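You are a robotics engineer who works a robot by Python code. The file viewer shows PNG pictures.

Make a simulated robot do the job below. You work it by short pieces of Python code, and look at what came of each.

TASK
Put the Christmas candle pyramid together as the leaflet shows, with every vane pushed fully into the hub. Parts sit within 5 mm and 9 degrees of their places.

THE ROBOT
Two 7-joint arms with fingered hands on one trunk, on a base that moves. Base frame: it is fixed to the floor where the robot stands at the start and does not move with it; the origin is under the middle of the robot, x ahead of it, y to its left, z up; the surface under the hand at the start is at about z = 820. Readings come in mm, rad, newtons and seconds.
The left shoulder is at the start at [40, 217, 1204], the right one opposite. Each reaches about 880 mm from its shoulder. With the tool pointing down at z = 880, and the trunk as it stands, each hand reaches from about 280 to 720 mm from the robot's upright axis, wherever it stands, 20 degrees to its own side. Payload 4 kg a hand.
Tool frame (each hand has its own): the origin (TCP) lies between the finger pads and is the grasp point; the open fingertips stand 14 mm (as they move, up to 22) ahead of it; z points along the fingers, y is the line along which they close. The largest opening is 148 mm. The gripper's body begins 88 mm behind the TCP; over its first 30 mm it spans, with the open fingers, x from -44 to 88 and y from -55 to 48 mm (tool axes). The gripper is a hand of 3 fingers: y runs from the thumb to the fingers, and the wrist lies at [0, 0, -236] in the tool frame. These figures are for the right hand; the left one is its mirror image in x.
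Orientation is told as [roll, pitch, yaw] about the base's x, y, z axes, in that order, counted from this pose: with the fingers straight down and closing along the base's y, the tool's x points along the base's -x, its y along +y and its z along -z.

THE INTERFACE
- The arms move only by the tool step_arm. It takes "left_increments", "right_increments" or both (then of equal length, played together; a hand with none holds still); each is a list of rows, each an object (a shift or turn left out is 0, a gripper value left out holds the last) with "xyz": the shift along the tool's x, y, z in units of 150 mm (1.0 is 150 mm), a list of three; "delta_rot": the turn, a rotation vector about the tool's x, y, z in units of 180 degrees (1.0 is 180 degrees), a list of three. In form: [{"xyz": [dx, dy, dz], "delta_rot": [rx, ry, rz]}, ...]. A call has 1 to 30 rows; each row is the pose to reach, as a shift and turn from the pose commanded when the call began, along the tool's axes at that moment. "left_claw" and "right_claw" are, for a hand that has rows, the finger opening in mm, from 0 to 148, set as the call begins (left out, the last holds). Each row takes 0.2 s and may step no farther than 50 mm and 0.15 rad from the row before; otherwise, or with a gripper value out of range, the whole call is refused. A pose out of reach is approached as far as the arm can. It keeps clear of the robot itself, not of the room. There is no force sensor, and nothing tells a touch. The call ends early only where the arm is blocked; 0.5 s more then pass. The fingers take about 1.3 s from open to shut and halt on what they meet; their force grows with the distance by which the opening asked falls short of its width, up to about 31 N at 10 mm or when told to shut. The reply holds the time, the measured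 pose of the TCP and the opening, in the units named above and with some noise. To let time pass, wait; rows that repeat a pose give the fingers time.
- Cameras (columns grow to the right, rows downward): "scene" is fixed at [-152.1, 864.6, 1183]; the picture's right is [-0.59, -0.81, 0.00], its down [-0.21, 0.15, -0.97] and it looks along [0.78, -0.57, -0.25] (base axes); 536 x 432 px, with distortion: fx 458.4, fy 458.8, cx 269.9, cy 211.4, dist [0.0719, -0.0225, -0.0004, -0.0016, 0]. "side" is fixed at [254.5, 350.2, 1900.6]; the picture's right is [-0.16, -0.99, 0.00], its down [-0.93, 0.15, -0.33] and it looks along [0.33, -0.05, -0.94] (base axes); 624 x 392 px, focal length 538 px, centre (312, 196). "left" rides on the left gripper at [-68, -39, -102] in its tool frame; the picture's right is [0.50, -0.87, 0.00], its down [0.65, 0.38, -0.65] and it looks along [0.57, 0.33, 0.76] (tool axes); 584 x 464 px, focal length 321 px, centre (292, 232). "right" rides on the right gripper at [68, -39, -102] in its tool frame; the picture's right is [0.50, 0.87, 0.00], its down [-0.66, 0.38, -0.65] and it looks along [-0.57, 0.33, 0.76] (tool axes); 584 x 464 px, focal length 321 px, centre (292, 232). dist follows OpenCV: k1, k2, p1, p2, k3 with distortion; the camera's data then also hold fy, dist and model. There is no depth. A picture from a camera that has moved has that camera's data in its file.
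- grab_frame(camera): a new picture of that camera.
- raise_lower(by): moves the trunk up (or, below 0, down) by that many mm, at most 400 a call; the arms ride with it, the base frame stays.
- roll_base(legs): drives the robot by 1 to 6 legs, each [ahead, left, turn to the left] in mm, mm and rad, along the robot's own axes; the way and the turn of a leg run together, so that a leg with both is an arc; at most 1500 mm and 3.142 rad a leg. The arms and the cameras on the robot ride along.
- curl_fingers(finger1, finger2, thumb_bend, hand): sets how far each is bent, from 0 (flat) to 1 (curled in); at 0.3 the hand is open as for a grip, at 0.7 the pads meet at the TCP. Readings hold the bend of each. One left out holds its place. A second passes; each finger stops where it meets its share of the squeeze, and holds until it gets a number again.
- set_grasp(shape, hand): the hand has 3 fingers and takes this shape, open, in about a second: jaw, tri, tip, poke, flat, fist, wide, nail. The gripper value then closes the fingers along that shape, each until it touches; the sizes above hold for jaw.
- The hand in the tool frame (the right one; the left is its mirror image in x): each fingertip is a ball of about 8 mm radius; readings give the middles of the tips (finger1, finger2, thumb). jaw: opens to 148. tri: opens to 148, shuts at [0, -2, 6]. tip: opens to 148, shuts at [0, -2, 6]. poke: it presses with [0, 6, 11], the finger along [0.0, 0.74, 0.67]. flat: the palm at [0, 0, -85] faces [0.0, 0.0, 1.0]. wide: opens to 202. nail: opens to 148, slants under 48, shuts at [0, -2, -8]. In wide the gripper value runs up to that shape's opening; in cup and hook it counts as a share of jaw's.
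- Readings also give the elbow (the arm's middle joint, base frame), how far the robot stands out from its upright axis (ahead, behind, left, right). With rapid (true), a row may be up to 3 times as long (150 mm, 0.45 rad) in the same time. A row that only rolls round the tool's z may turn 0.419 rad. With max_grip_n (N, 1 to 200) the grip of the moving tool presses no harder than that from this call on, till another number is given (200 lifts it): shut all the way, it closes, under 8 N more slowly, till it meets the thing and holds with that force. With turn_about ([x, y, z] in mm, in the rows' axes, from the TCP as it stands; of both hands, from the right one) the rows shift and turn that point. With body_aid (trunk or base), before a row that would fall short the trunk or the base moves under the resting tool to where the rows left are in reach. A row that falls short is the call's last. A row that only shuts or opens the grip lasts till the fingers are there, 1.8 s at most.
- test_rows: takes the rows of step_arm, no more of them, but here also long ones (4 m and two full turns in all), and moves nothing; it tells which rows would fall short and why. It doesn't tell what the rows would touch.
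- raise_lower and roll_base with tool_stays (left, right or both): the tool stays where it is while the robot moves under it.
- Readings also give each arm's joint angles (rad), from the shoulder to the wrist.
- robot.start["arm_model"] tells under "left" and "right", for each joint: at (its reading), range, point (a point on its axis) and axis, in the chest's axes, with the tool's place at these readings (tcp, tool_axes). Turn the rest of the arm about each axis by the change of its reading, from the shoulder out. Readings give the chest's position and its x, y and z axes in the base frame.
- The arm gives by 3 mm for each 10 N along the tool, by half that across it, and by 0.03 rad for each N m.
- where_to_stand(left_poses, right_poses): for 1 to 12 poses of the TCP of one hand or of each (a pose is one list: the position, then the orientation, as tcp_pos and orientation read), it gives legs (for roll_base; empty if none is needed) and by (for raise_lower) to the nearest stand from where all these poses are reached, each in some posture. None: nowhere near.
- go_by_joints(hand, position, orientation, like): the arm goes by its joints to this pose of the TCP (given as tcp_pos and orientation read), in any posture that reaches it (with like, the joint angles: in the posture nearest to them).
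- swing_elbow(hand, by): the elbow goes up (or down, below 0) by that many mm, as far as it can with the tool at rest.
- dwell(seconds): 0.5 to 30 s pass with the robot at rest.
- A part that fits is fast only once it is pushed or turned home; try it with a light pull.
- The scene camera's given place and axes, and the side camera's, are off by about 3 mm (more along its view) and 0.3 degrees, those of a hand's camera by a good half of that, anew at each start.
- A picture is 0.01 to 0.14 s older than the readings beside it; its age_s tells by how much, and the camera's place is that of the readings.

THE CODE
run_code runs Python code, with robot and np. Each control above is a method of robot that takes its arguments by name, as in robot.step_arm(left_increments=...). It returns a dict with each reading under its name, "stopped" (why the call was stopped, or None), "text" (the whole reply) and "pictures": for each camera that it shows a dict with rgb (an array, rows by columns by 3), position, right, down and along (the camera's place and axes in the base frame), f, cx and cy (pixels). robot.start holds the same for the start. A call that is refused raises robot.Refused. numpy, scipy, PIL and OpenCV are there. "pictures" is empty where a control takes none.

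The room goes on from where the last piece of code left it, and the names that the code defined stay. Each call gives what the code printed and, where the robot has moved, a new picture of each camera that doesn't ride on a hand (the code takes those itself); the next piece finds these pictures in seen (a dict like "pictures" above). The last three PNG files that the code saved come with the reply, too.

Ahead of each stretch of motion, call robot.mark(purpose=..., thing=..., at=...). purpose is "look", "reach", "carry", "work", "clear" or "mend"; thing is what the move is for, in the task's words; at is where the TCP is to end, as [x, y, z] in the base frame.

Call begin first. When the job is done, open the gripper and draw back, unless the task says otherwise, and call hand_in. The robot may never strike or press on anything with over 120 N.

Request:
begin()

```text
The code runs in /workdir/runs/start0.
time: 0.0
left_tcp_pos: [336.7, 303.2, 1145.6]
left_orientation: [-0.002, 0.0, 0.0]
left_width: 147.9
left_shape: jaw
left_bend: [0.3, 0.3, 0.3]
left_fingertips: [[-71.1, 40.5, 5.7], [70.9, 41.4, 5.8], [-0.3, -82.1, 6.1]]
left_joint angles: [1.864, 1.101, -1.243, 2.203, -2.105, 2.538, -1.368]
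left_elbow: [220.3, 528.3, 1267.1]
right_tcp_pos: [451.7, -22.6, 1110.3]
right_orientation: [0.001, 0.002, -0.004]
right_width: 147.7
right_shape: jaw
right_bend: [0.3, 0.3, 0.3]
right_fingertips: [[70.5, 41.0, 6.3], [-70.7, 41.3, 5.9], [-0.2, -81.8, 5.7]]
right_joint angles: [1.826, 0.291, -1.45, 1.707, -2.039, 2.136, 2.288]
right_elbow: [386.2, -291.2, 1298.7]
trunk travel left (down, up): [-375.0, 131.0]
robot x, y, heading: [0.2, 3.4, 0.001]
stands out: [535.0, 276.0, 602.0, 351.0]
chest position: [4.7, 2.3, 1203.7]
chest axes: [[1.0, 0.0, -0.0042], [0.0, 1.0, -0.0014], [0.0042, 0.0014, 1.0]]
at 0 s; pictures: scene, side
```

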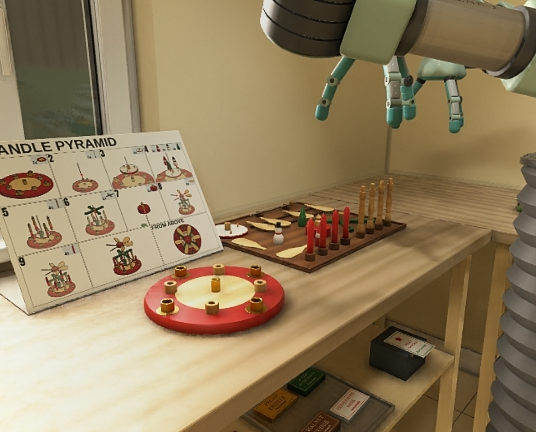

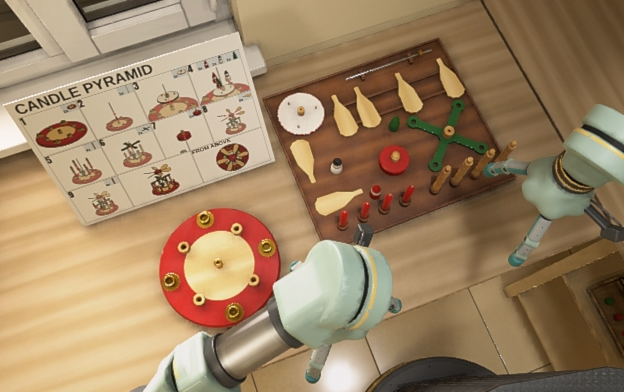

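```python
from PIL import Image
import cv2, json
print(robot.start.keys())
P=robot.start['pictures']
for k,v in P.items():
    print(k,{a:b for a,b in v.items() if a!='rgb'})
def save(img,name,box=None,s=1):
    im=Image.fromarray(np.asarray(img).astype(np.uint8))
    if box: im=im.crop(box)
    if s!=1: im=im.resize((int(im.width*s),int(im.height*s)),Image.LANCZOS)
    im.save(name)
r=robot.grab_frame(camera='left'); print(r.keys()); L0=r['pictures']['left']
r=robot.grab_frame(camera='right'); R0=r['pictures']['right']
save(L0['rgb'],'l.png',s=2); save(R0['rgb'],'r.png',s=2)
save(P['side']['rgb'],'leaf.png',(0,20,290,230),5)
print(robot.start['arm_model'])
print(r['text'])
```

```text
dict_keys(['stopped', 'text', 'time', 'left_tcp_pos', 'left_orientation', 'left_width', 'left_shape', 'left_bend', 'left_fingertips', 'left_joint angles', 'left_elbow', 'right_tcp_pos', 'right_orientation', 'right_width', 'right_shape', 'right_bend', 'right_fingertips', 'right_joint angles', 'right_elbow', 'trunk travel left (down, up)', 'robot x, y, heading', 'stands out', 'chest position', 'chest axes', 'pictures', 'arm_model'])
scene {'position': array([-152.1,  864.6, 1183. ]), 'right': array([-0.5914, -0.8063,  0.    ]), 'down': array([-0.2056,  0.1508, -0.967 ]), 'along': array([ 0.7797, -0.5719, -0.2549]), 'f': 458.4, 'cx': 269.9, 'cy': 211.4, 'fy': 458.8, 'dist': array([ 0.0719, -0.0225, -0.0004, -0.0016,  0.    ]), 'model': 'radial', 'age_s': 0.026}
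right {'position': array([ 384.8,  -62. , 1213.7]), 'right': array([-0.4977,  0.8674,  0.0011]), 'down': array([0.6573, 0.3764, 0.653 ]), 'along': array([ 0.5659,  0.3257, -0.7574]), 'f': 321.4, 'cx': 292.0, 'cy': 232.0, 'age_s': 0.027}
left {'position': array([ 404.9,  262.9, 1248.7]), 'right': array([-0.501 , -0.8654,  0.0018]), 'down': array([-0.6539,  0.3798,  0.6543]), 'along': array([-0.567 ,  0.3265, -0.7562]), 'f': 321.4, 'cx': 292.0, 'cy': 232.0, 'age_s': 0.044}
side {'position': array([ 254.5,  350.2, 1900.6]), 'right': array([-0.1551, -0.9879,  0.    ]), 'down': array([-0.9328,  0.1464, -0.3293]), 'along': array([ 0.3253, -0.0511, -0.9442]), 'f': 538.5, 'cx': 312.0, 'cy': 196.0, 'age_s': 0.045}
dict_keys(['stopped', 'text', 'taken', 'pictures'])
{'left': {'at': [1.86471, 1.10148, -1.24267, 2.20348, -2.10469, 2.53841, -1.36764], 'range': [[-1.15192, 2.96706], [-0.40143, 2.56563], [-2.56563, 2.56563], [0.03491, 2.51327], [-2.86234, 2.86234], [-2.86234, 2.86234], [-3.00197, 3.00197]], 'point': [[35.0, 144.8, 1.2], [35.0, 214.9, 1.3], [82.4, 312.6, 15.9], [214.3, 527.7, 66.9], [265.8, 464.1, 112.8], [326.1, 299.2, 182.4], [326.5, 299.2, 127.4]], 'axis': [[0.0, -1.0, -0.0014], [-0.2937, -0.0013, 0.9559], [-0.4323, -0.8917, -0.134], [0.5527, -0.1446, -0.8207], [-0.319, 0.8731, -0.3686], [0.1708, 0.8475, 0.5026], [-0.0077, -0.0013, 1.0]], 'slides': [False, False, False, False, False, False, False], 'tcp': [327.9, 299.5, -53.2], 'tool_axes': [[-1.0, 0.0, -0.0077], [0.0, 1.0, 0.0013], [0.0077, 0.0013, -1.0]]}, 'right': {'at': [1.82649, 0.29077, -1.45054, 1.7078, -2.03889, 2.13558, 2.28865], 'range': [[-1.15192, 2.96706], [-0.40143, 2.56563], [-2.56563, 2.56563], [0.03491, 2.51327], [-2.86234, 2.86234], [-2.86234, 2.86234], [-3.00197, 3.00197]], 'point': [[35.0, -148.0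, 0.8], [35.0, -218.2, 0.7], [136.4, -249.7, 27.6], [380.5, -294.5, 96.1], [419.3, -211.9, 118.0], [441.2, -26.6, 147.3], [441.6, -26.4, 92.3]], 'axis': [[0.0, -1.0, -0.0014], [0.2569, 0.0013, -0.9664], [0.9259, -0.2871, 0.2457], [-0.2882, -0.1162, 0.9505], [0.1156, 0.9811, 0.155], [-0.5641, 0.6556, -0.502], [0.0068, 0.003, -1.0]], 'slides': [False, False, False, False, False, False, False], 'tcp': [442.8, -25.9, -88.4], 'tool_axes': [[-1.0, 0.0033, -0.0068], [0.0033, 1.0, 0.0031], [0.0068, 0.003, -1.0]]}}
taken
at 0 s; pictures: l.png, r.png, leaf.png
```

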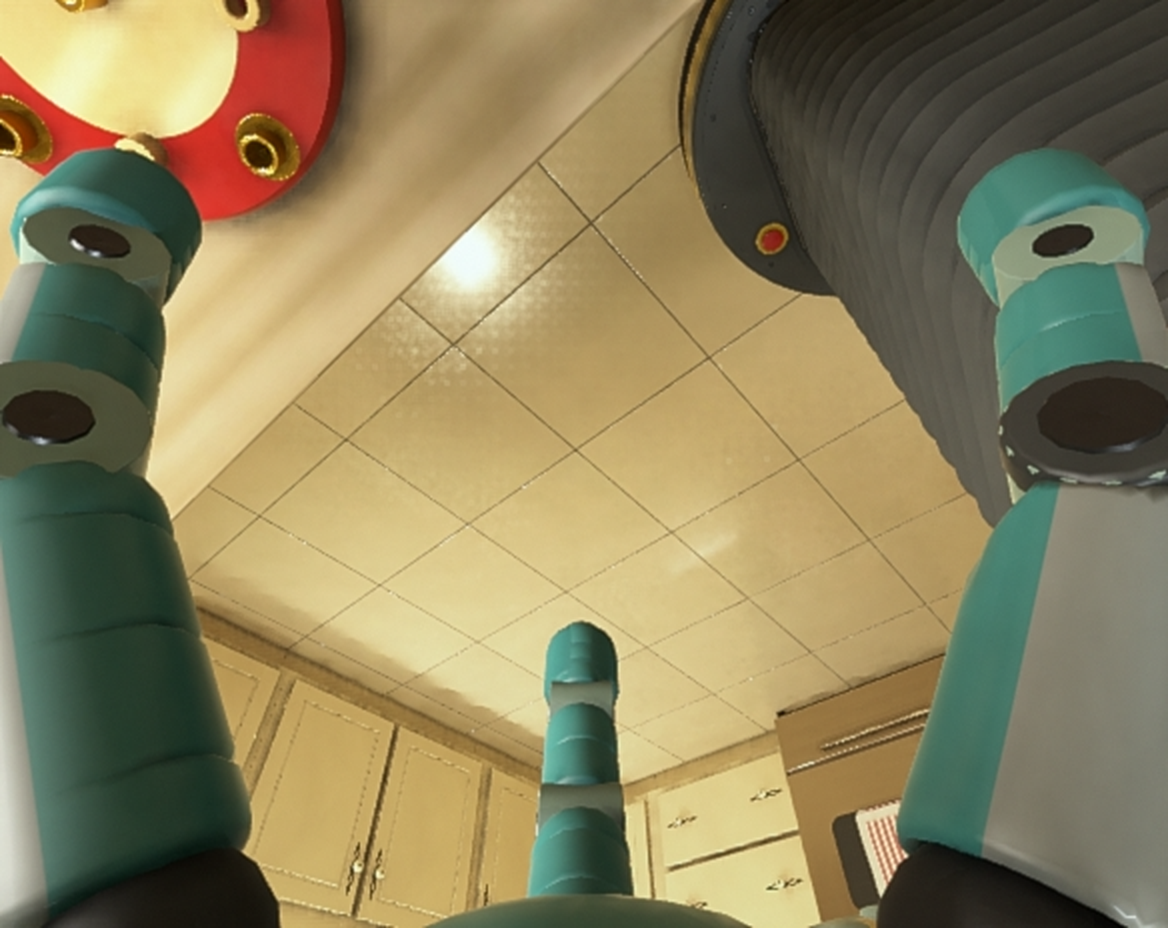

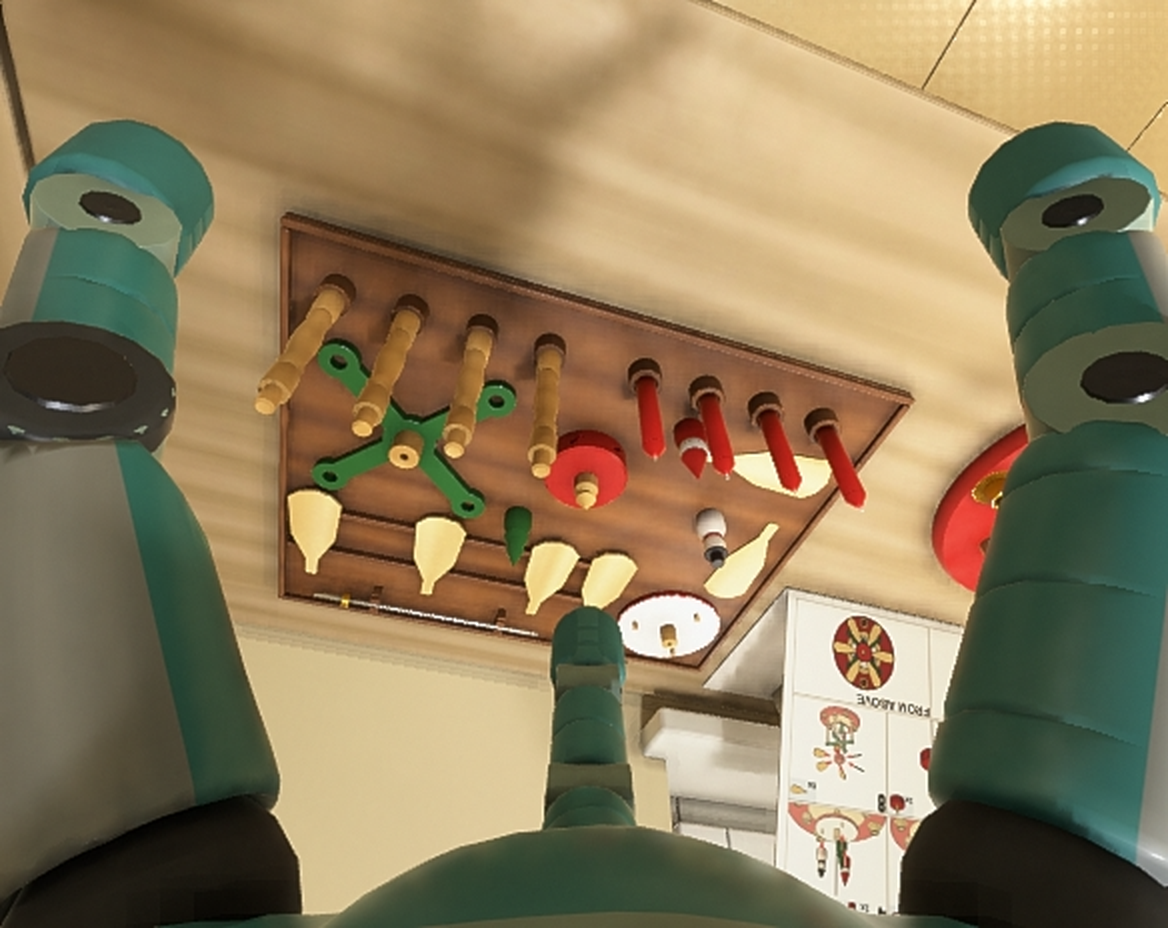

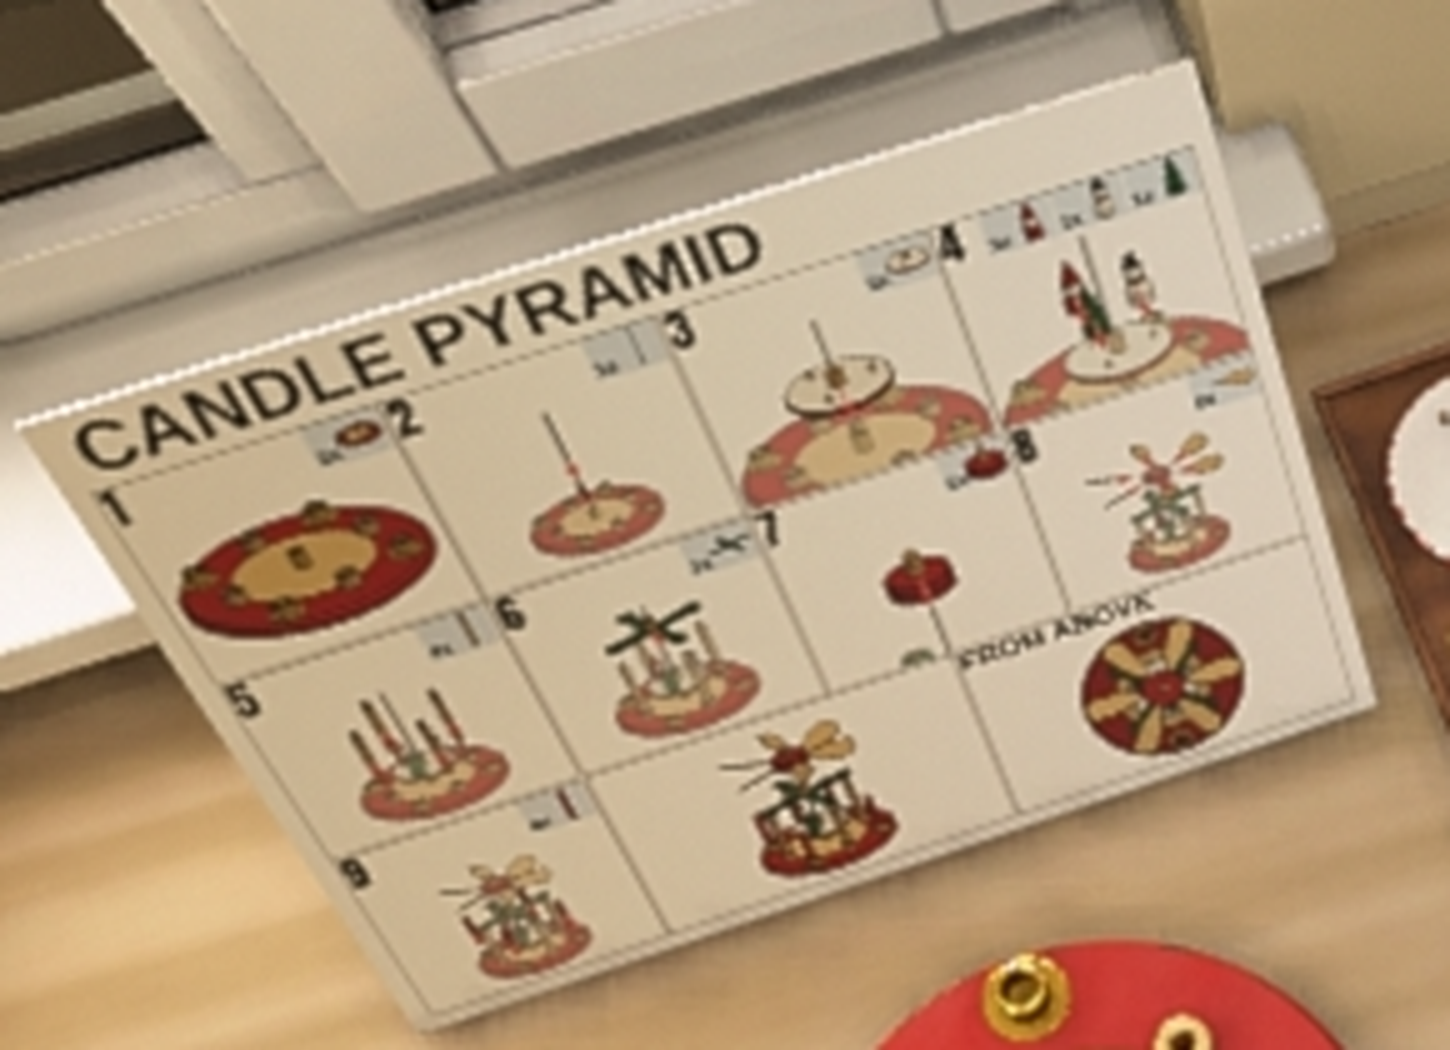

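```python
import time
def grab(cam,n=1):
    acc=None
    for i in range(n):
        p=robot.grab_frame(camera=cam)['pictures'][cam]
        acc=p['rgb'].astype(np.float32) if acc is None else acc+p['rgb']
    p=dict(p); p['rgb']=np.clip(acc/n+0.5,0,255).astype(np.uint8); return p
t=time.time()
S0=grab('scene',8); D0=grab('side',8); R0=grab('right',6); L0=grab('left',6)
print(time.time()-t)
save(S0['rgb'],'a.png',(0,120,240,320),6)
save(S0['rgb'],'b.png',(200,165,420,285),7)
save(D0['rgb'],'c.png',(255,30,525,260),5)
```

```text
10.900727272033691
at 0 s; pictures: a.png, b.png, c.png
```

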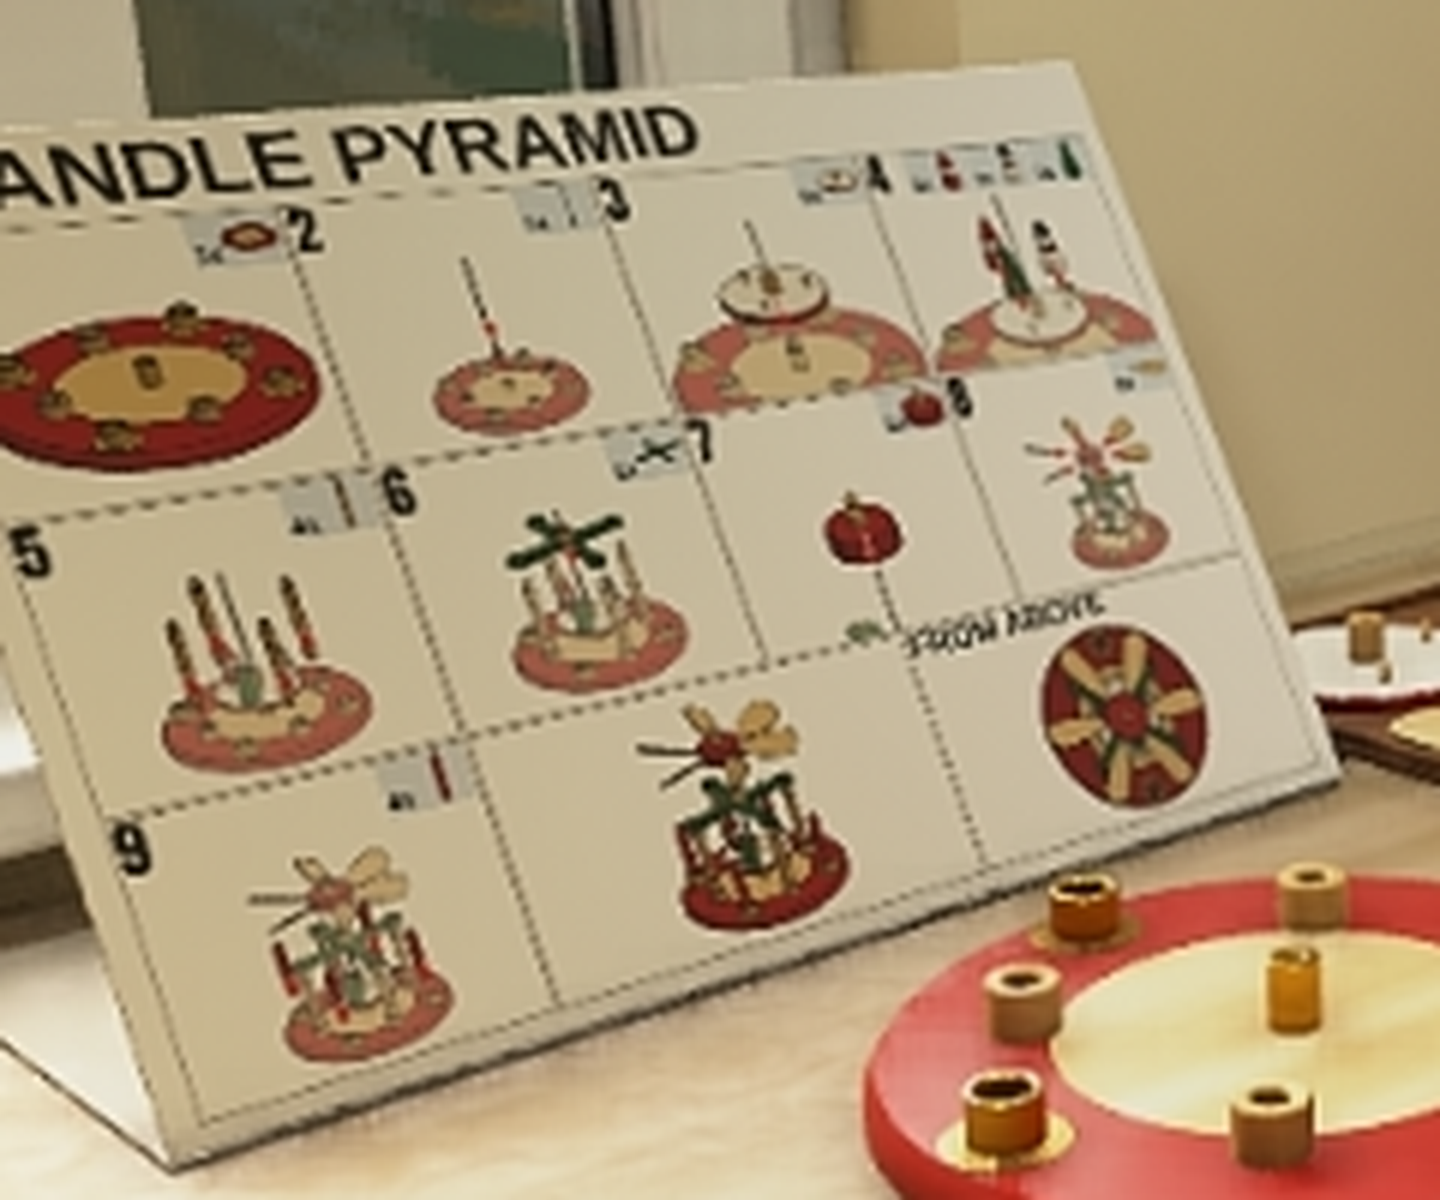

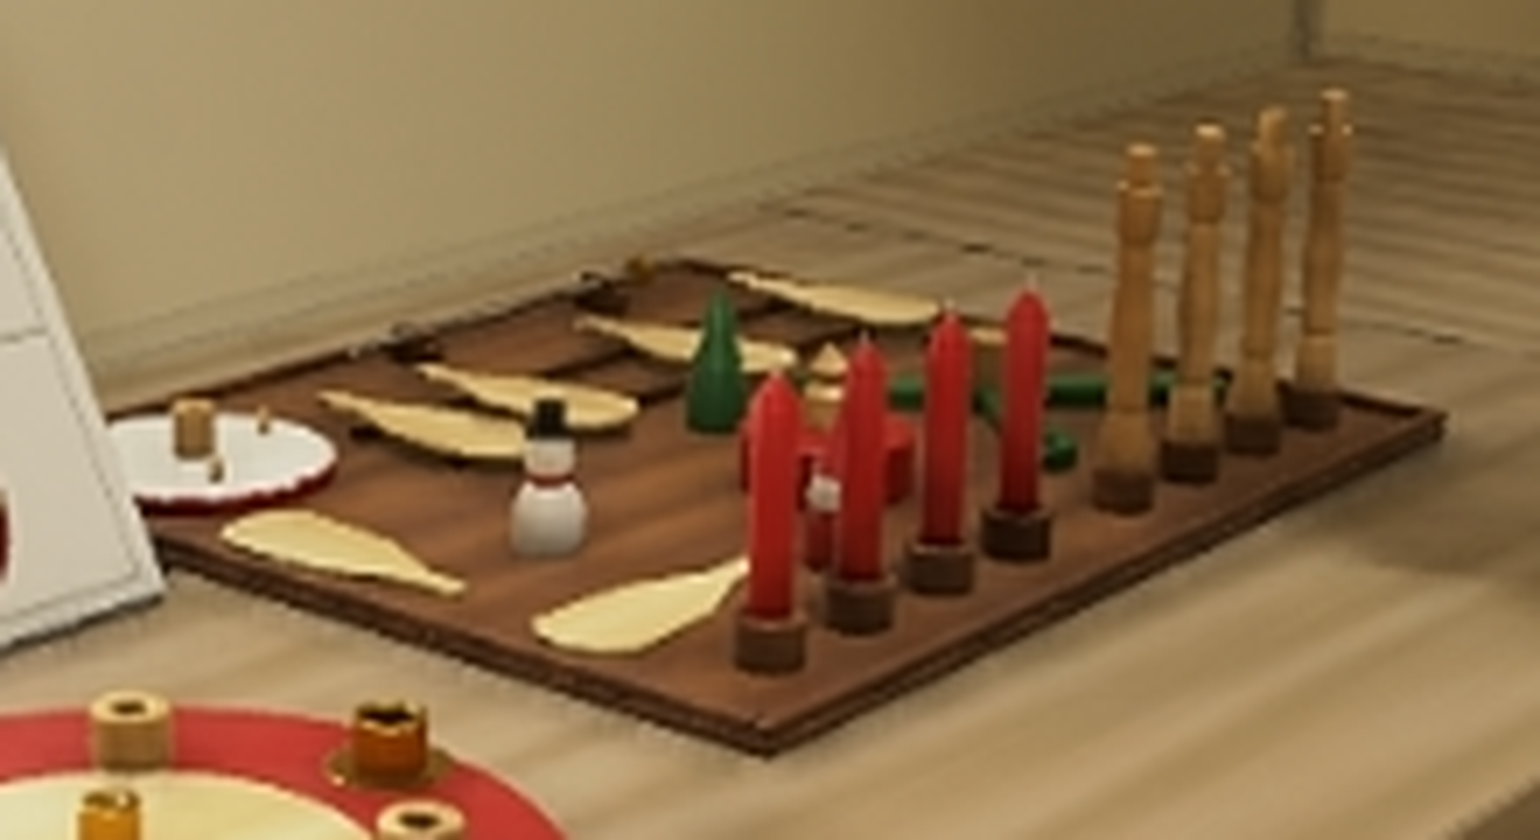

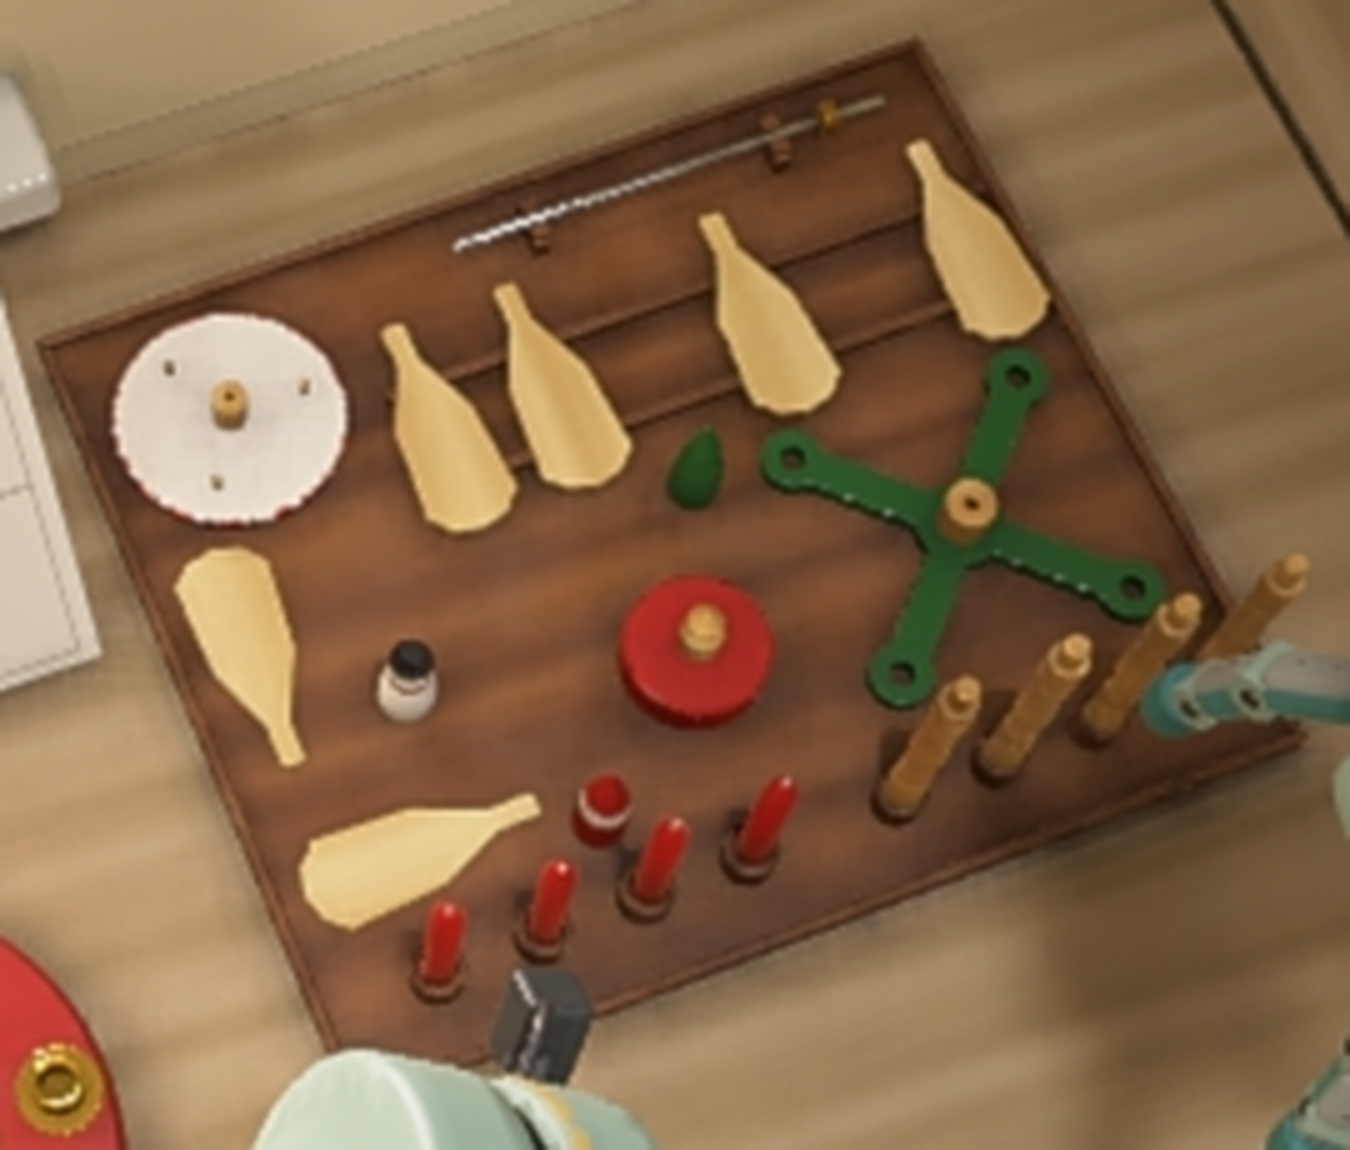

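```python
src = r'''
import numpy as np, cv2, pickle
from PIL import Image, ImageDraw
from scipy.spatial.transform import Rotation as Rot
from scipy.optimize import least_squares
np.set_printoptions(precision=2,suppress=True,linewidth=150)
def camR(p):
    R=np.array([p['right'],p['down'],p['along']],float)
    u,s,vt=np.linalg.svd(R); return u@vt
def proj(p,X):
    X=np.atleast_2d(np.asarray(X,float)); c=(X-np.asarray(p['position']))@camR(p).T
    x=c[:,0]/c[:,2]; y=c[:,1]/c[:,2]
    if p.get('dist') is not None:
        k1,k2,p1,p2,k3=p['dist']; r2=x*x+y*y; k=1+k1*r2+k2*r2*r2+k3*r2**3
        x,y=x*k+2*p1*x*y+p2*(r2+2*x*x), y*k+p1*(r2+2*y*y)+2*p2*x*y
    return np.stack([p['f']*x+p['cx'],p.get('fy',p['f'])*y+p['cy']],1)
def ray(p,uv):
    u,v=uv; x=(u-p['cx'])/p['f']; y=(v-p['cy'])/p.get('fy',p['f'])
    if p.get('dist') is not None:
        q=cv2.undistortPoints(np.array([[[x,y]]],float),np.eye(3),np.array(p['dist'],float)); x,y=q[0,0]
    d=camR(p).T@np.array([x,y,1.]); return np.asarray(p['position'],float),d/np.linalg.norm(d)
def onz(p,uv,z):
    o,d=ray(p,uv); return o+d*(z-o[2])/d[2]
def tri(*obs):
    A=np.zeros((3,3));b=np.zeros(3)
    for p,uv in obs:
        o,d=ray(p,uv); M=np.eye(3)-np.outer(d,d); A+=M;b+=M@o
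    X=np.linalg.solve(A,b)
    f=lambda X: np.concatenate([proj(p,X)[0]-np.array(uv) for p,uv in obs])
    r=least_squares(f,X); return r.x,r.fun
def zoom(p,name,box,s,pts=None,grid=10,lines=None,gamma=1.0):
    # pixel coordinates: continuous, pixel i spans [i,i+1)
    img=p['rgb'] if isinstance(p,dict) else p
    if gamma!=1: img=(255*(img/255.)**gamma).astype(np.uint8)
    im=Image.fromarray(img).crop(box); im=im.resize((int(im.width*s),int(im.height*s)),Image.BICUBIC)
    d=ImageDraw.Draw(im)
    if grid:
        for u in range((box[0]+grid-1)//grid*grid,box[2],grid):
            d.line([((u-box[0])*s,0),((u-box[0])*s,8)],fill=(0,255,255)); d.text(((u-box[0])*s+2,8),str(u),fill=(0,255,255))
        for v in range((box[1]+grid-1)//grid*grid,box[3],grid):
            d.line([(0,(v-box[1])*s),(8,(v-box[1])*s)],fill=(0,255,255)); d.text((10,(v-box[1])*s-4),str(v),fill=(0,255,255))
    if pts is not None:
        for q in proj(p,pts):
            x=(q[0]-box[0])*s;y=(q[1]-box[1])*s
            d.line([(x-4,y),(x+4,y)],fill=(0,255,255)); d.line([(x,y-4),(x,y+4)],fill=(0,255,255))
    if lines is not None:
        for ln in lines:
            q=(proj(p,ln)-np.array(box[:2]))*s
            d.line([tuple(a) for a in q],fill=(0,255,255))
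    if name: im.save(name)
    return im
def circ(c,r,n=(0,0,1),N=48):
    n=np.array(n,float);n/=np.linalg.norm(n); a=np.cross(n,[1,0,0] if abs(n[0])<.9 else [0,1,0]);a/=np.linalg.norm(a);b=np.cross(n,a)
    t=np.linspace(0,2*np.pi,N); return np.array(c)+r*(np.outer(np.cos(t),a)+np.outer(np.sin(t),b))
'''
open('lib.py','w').write(src); exec(src)
zoom(S0,'a.png',(135,250,295,345),9)
zoom(D0,'b.png',(150,198,290,338),9)
zoom(R0,'c.png',(120,95,470,345),4,grid=20)
```

```text
at 0 s; pictures: a.png, b.png, c.png
```

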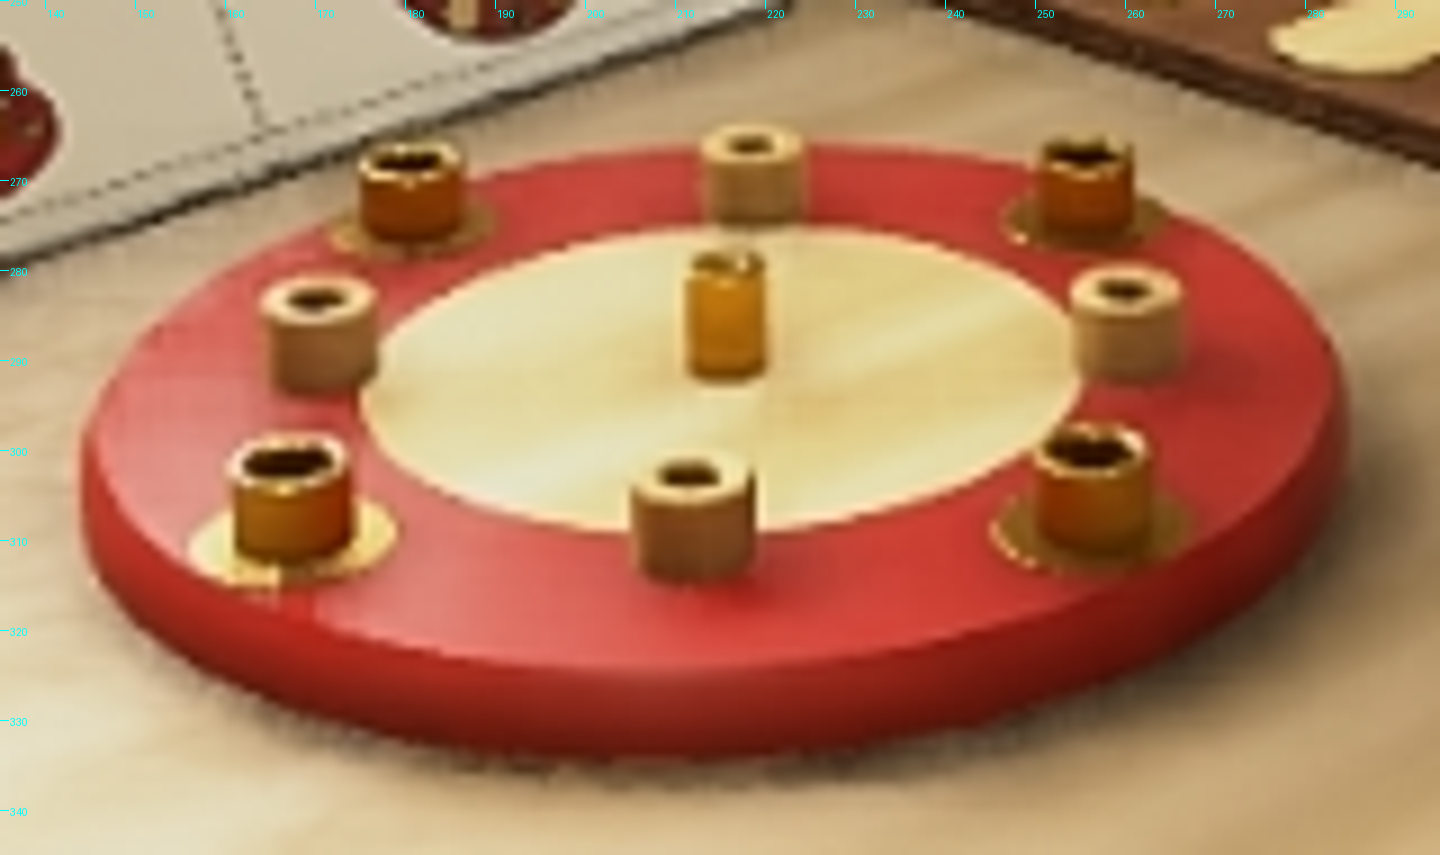

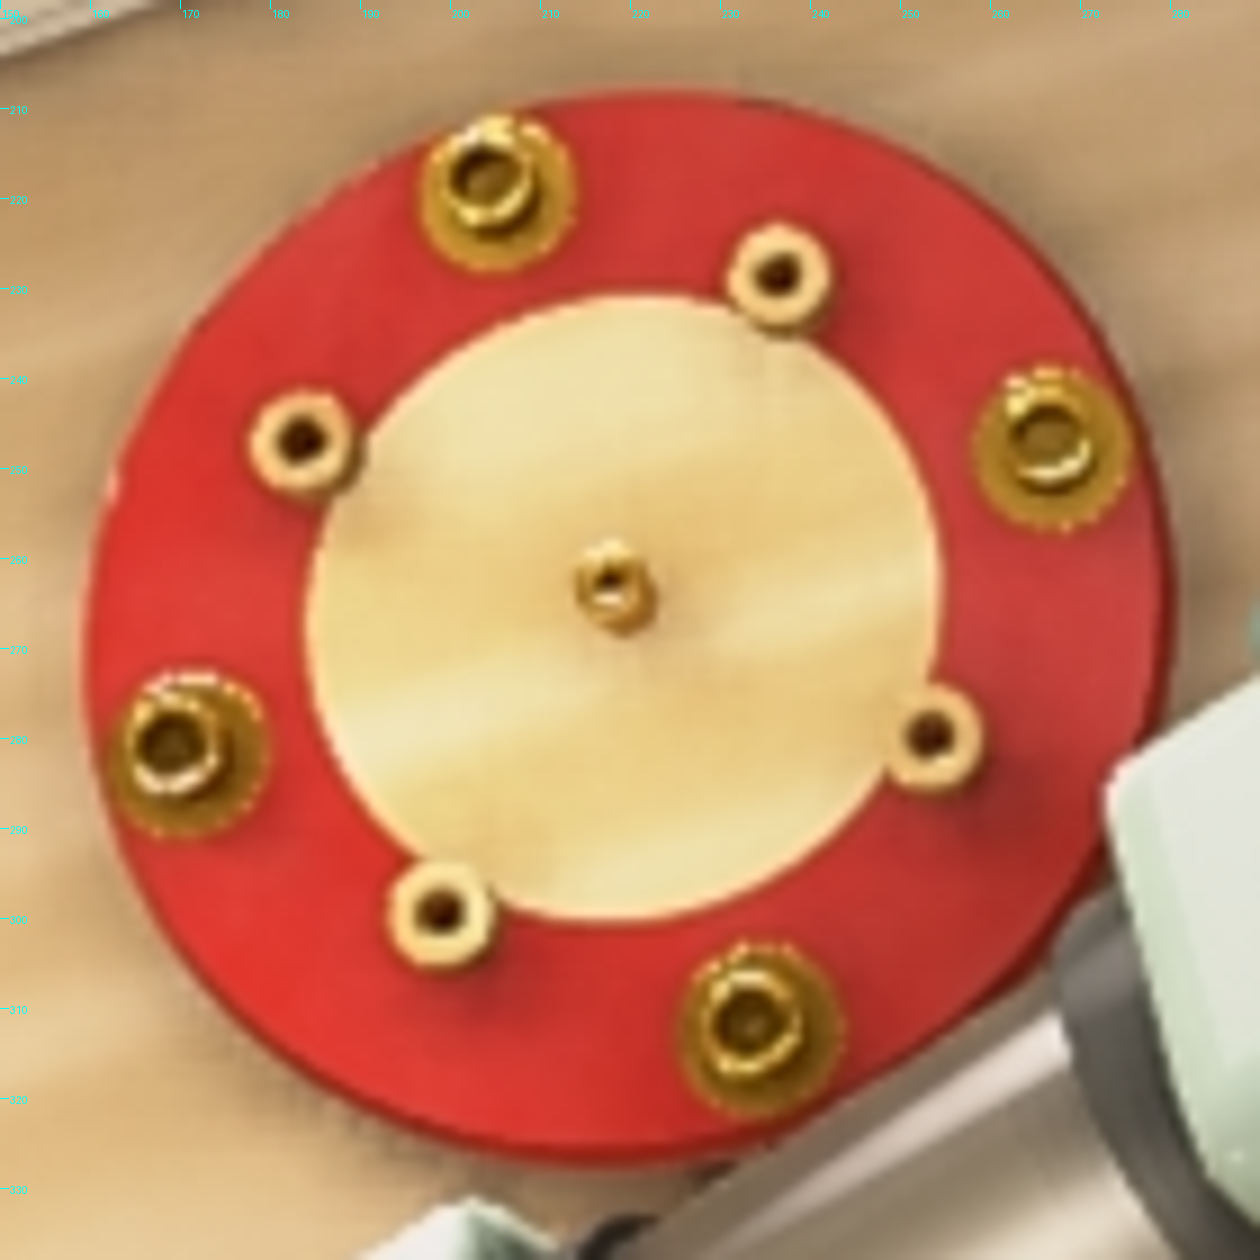

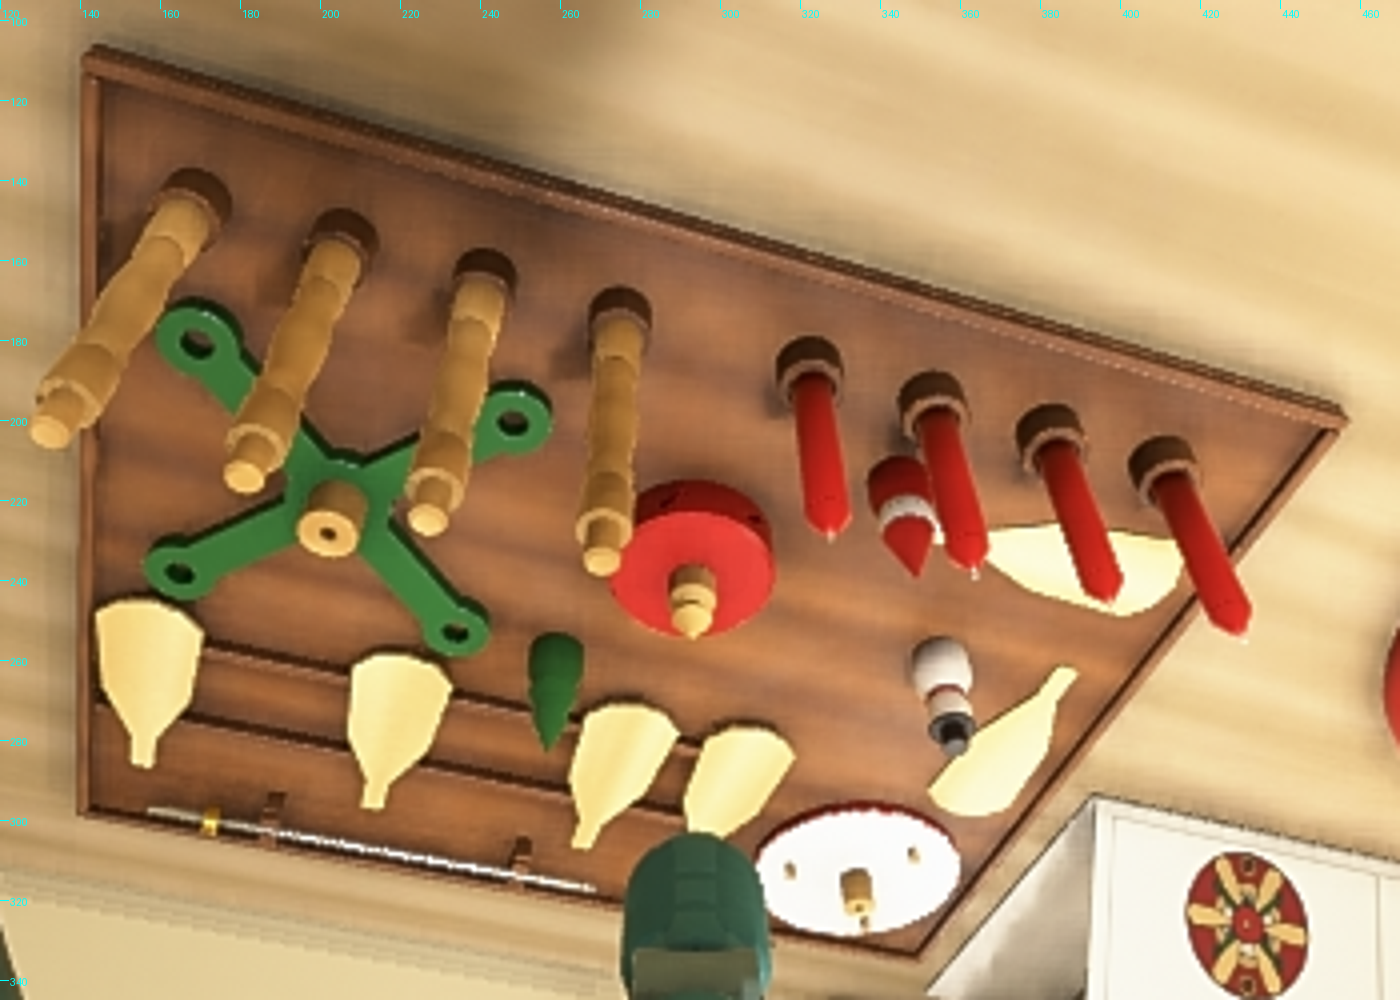

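```python
Z=lambda box,s:(lambda x,y:(box[0]+x/s,box[1]+y/s))
s1=Z((135,250),9); d1=Z((150,198),9); l1=Z((0,0),2)
s2=Z((200,165),7); d2=Z((255,30),5); r2=Z((120,95),4)
OBS={
'bear':[(S0,s1(725,263)),(D0,d1(610,578))],
'sA':[(S0,s1(750,146)),(D0,d1(778,274))],
'sB':[(S0,s1(1125,290)),(D0,d1(930,735))],
'sC':[(S0,s1(690,475)),(D0,d1(440,912))],
'sD':[(S0,s1(316,299)),(D0,d1(302,440))],
'cA':[(S0,s1(408,161)),(D0,d1(487,178))],
'cB':[(S0,s1(1085,155)),(D0,d1(1047,437))],
'cC':[(S0,s1(1088,448)),(D0,d1(748,1022))],
'cD':[(S0,s1(288,462)),(D0,d1(172,745))],
'p1':[(S0,s2(1141,149)),(D0,d2(965,690)),(R0,r2(601,561))],
'p2':[(S0,s2(1209,130)),(D0,d2(1076,648)),(R0,r2(428,520))],
'p3':[(S0,s2(1273,112)),(D0,d2(1186,607)),(R0,r2(245,477))],
'p4':[(S0,s2(1335,94)),(D0,d2(1296,568)),(R0,r2(49,431))],
'k1':[(S0,s2(777,372)),(D0,d2(450,908)),(R0,r2(1241,633))],
'k2':[(S0,s2(866,343)),(D0,d2(561,866)),(R0,r2(1111,600))],
'k3':[(S0,s2(950,314)),(D0,d2(676,824)),(R0,r2(974,568))],
'k4':[(S0,s2(1030,288)),(D0,d2(787,782)),(R0,r2(830,532))],
'tree':[(S0,s2(720,285)),(D0,d2(712,428)),(R0,r2(548,752))],
'snow':[(S0,s2(549,402)),(D0,d2(411,657)),(R0,r2(956,745))],
'santa':[(D0,d2(609,783)),(R0,r2(918,578))],
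'hubtip':[(S0,s2(832,343)),(D0,d2(706,620)),(R0,r2(694,638))],
'tt':[(S0,s2(194,402)),(D0,d2(230,396)),(R0,r2(859,907))],
'cross':[(D0,d2(971,503)),(R0,r2(328,534))],
'x1':[(D0,d2(792,458)),(R0,r2(456,633))],
'x2':[(D0,d2(1016,377)),(R0,r2(179,573))],
'x3':[(D0,d2(1133,588)),(R0,r2(198,343))],
'x4':[(D0,d2(901,674)),(R0,r2(513,423))],
'shA':[(D0,d2(455,247)),(R0,r2(597,889))],
'shB':[(D0,d2(885,100)),(R0,r2(147,812))],
'collar':[(S0,s2(640,268)),(D0,d2(828,117)),(R0,r2(211,822))],
'trayFL':[(S0,s2(768,737)),(R0,r2(1347,417))],
'trayFR':[(S0,s2(1447,412)),(D0,d2(1305,738)),(R0,r2(84,58))],
'trayBR':[(D0,d2(918,38)),(R0,r2(79,812))],
'trayBL':[(D0,d2(38,345)),(R0,r2(918,958))],
'v1':[(S0,s2(322,397)),(D0,d2(394,326)),],
'v2':[(S0,s2(420,369)),(D0,d2(505,286)),(R0,r2(581,848))],
'v3':[(S0,s2(578,321)),(D0,d2(711,215)),(R0,r2(372,807))],
'v4':[(S0,s2(730,276)),(D0,d2(917,143)),(R0,r2(143,767))],
'v5':[(S0,s2(460,586)),(D0,d2(293,765)),(R0,r2(1068,669))],
}
PT={}
for k,o in OBS.items():
    X,e=tri(*o); PT[k]=X; print(k,X,e)
```

```text
bear [505.8  498.54 863.23] [ 0.6   0.15 -0.6  -0.34]
sA [570.35 455.66 856.77] [ 0.65  0.16 -0.61 -0.35]
sB [462.29 434.32 856.25] [ 0.55  0.11 -0.53 -0.33]
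sC [440.87 542.72 856.8 ] [ 0.68  0.17 -0.74 -0.42]
sD [548.75 563.9  857.66] [ 0.78  0.23 -0.83 -0.42]
cA [602.87 518.37 857.71] [ 0.95  0.27 -0.94 -0.48]
cB [524.04 401.   856.65] [ 0.67  0.14 -0.6  -0.38]
cC [407.78 480.25 856.84] [ 0.8   0.16 -0.81 -0.52]
cD [485.89 597.39 857.56] [ 0.97  0.28 -1.11 -0.56]
p1 [596.39  33.05 952.87] [ 0.53  1.77  1.1  -0.06  0.38  0.93]
p2 [606.56 -13.11 952.46] [0.52 1.71 1.15 0.07 0.35 0.92]
p3 [616.71 -59.36 952.15] [0.56 1.62 1.19 0.08 0.36 0.86]
p4 [ 626.38 -106.04  952.38] [ 0.66  1.49  1.38 -0.15  0.49  0.73]
k1 [550.37 239.2  918.31] [ 0.76  1.39  0.35  0.74 -0.18  1.42]
k2 [560.59 193.52 917.47] [ 0.65  1.53  0.58  0.75 -0.1   1.43]
k3 [570.77 146.83 917.88] [ 0.79  1.34  0.33  0.59 -0.11  1.2 ]
k4 [581.02 100.3  917.4 ] [ 0.65  1.36  0.49  0.65 -0.09  1.17]
tree [755.61  87.47 880.76] [0.52 1.39 0.53 0.02 0.21 0.97]
snow [675.25 230.06 876.55] [ 0.89  1.89  0.71 -0.74  0.67  1.12]
santa [608.51 161.26 875.46] [ 0.12 -0.61  0.31 -0.3 ]
hubtip [671.39 106.64 879.63] [ 0.41  1.29  0.99 -0.78  0.73  0.55]
tt [817.97 284.75 852.37] [ 0.62  1.84  0.59 -0.18  0.37  1.46]
cross [720.35 -24.04 845.87] [ 0.1  -0.16  0.11 -0.07]
x1 [761.99  42.84 828.06] [ 0.08 -0.14  0.1  -0.06]
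x2 [787.79 -66.93 825.88] [ 0.43 -0.5   0.42 -0.19]
x3 [678.23 -91.25 825.07] [ 0.01 -0.01  0.01 -0.  ]
x4 [653.67  18.67 826.35] [-0.02  0.06 -0.04  0.03]
shA [885.48 173.16 836.4 ] [ 0.02 -0.04  0.03 -0.02]
shB [931.68 -38.21 838.  ] [ 0.68 -0.65  0.69 -0.26]
collar [924.57  -9.65 839.97] [ 0.37  1.22  0.84 -0.29  0.55  0.73]
trayFL [500.46 282.65 827.83] [1.19 1.02 0.02 1.14]
trayFR [ 596.24 -147.65  827.88] [0.54 1.12 1.56 0.4  0.39 0.98]
trayBR [972.23 -66.41 821.95] [ 0.38 -0.33  0.37 -0.13]
trayBL [873.22 366.02 822.68] [ 0.07 -0.19  0.16 -0.12]
v1 [849.33 208.46 838.51] [ 0.6   0.14 -0.43 -0.26]
v2 [863.05 153.24 834.89] [ 0.36  1.06  0.43 -0.09  0.25  0.79]
v3 [885.73  53.77 833.46] [ 0.79  1.35  0.27 -0.13  0.22  0.96]
v4 [907.59 -48.05 834.6 ] [ 0.44  1.04  0.53 -0.11  0.31  0.69]
v5 [653.18 282.94 828.55] [ 1.01  1.78  0.56 -0.5   0.5   1.39]
at 0 s; pictures: none, as the robot has not moved
```

```python
# table edge
print('edge L0',[onz(L0,uv,820) for uv in [(90,256),(200,149),(269,81),(347,3)]])
print('edge R0',[onz(R0,uv,820) for uv in [(345,0),(460,45),(505,65)]])
print('edge side',[onz(D0,uv,820) for uv in [(130,392),(400,310),(505,272)]])
print('wall side',[onz(D0,uv,820) for uv in [(270,72),(385,35),(480,0)]])
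print('wall R0',[onz(R0,uv,820) for uv in [(120,312),(200,326),(340,348)]])
print('leaflet bottom',tri((D0,(85,225.5)),(S0,(29,315))),tri((D0,(275,161)),(S0,(223,250)),(R0,(393,293))))
print('leaflet top',tri((D0,(238,32)),(S0,(178.5,130))))
zoom(S0,'a.png',(250,0,536,150),5,grid=20)
zoom(D0,'b.png',(440,90,624,280),6,grid=20)
zoom(D0,'c.png',(0,0,624,392),2.3,grid=40)
```

```text
edge L0 [array([222.79, 806.8 , 820.  ]), array([286.94, 483.44, 820.  ]), array([314.66, 347.55, 820.  ]), array([339.37, 230.57, 820.  ])]
edge R0 [array([387.81,   1.15, 820.  ]), array([358.25, 131.98, 820.  ]), array([346.92, 191.24, 820.  ])]
edge side [array([293.3 , 691.51, 820.  ]), array([363.74, 156.73, 820.  ]), array([405.11, -69.18, 820.  ])]
wall side [array([941.64, 340.55, 820.  ]), array([999.6 ,  57.89, 820.  ]), array([1062.56, -190.63,  820.  ])]
wall R0 [array([1043.25,  -91.62,  820.  ]), array([1010.44,   68.24,  820.  ]), array([934.93, 384.15, 820.  ])]
leaflet bottom (array([634.74, 769.31, 826.68]), array([-1.19, -0.4 ,  0.88,  0.38])) (array([719.17, 357.24, 821.56]), array([ 0.61, -0.49,  0.96,  2.04,  0.55,  1.71]))
leaflet top (array([ 859.33,  388.77, 1091.44]), array([-0.09, -0.04,  0.12,  0.04]))
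at 0 s; pictures: a.png, b.png, c.png
```

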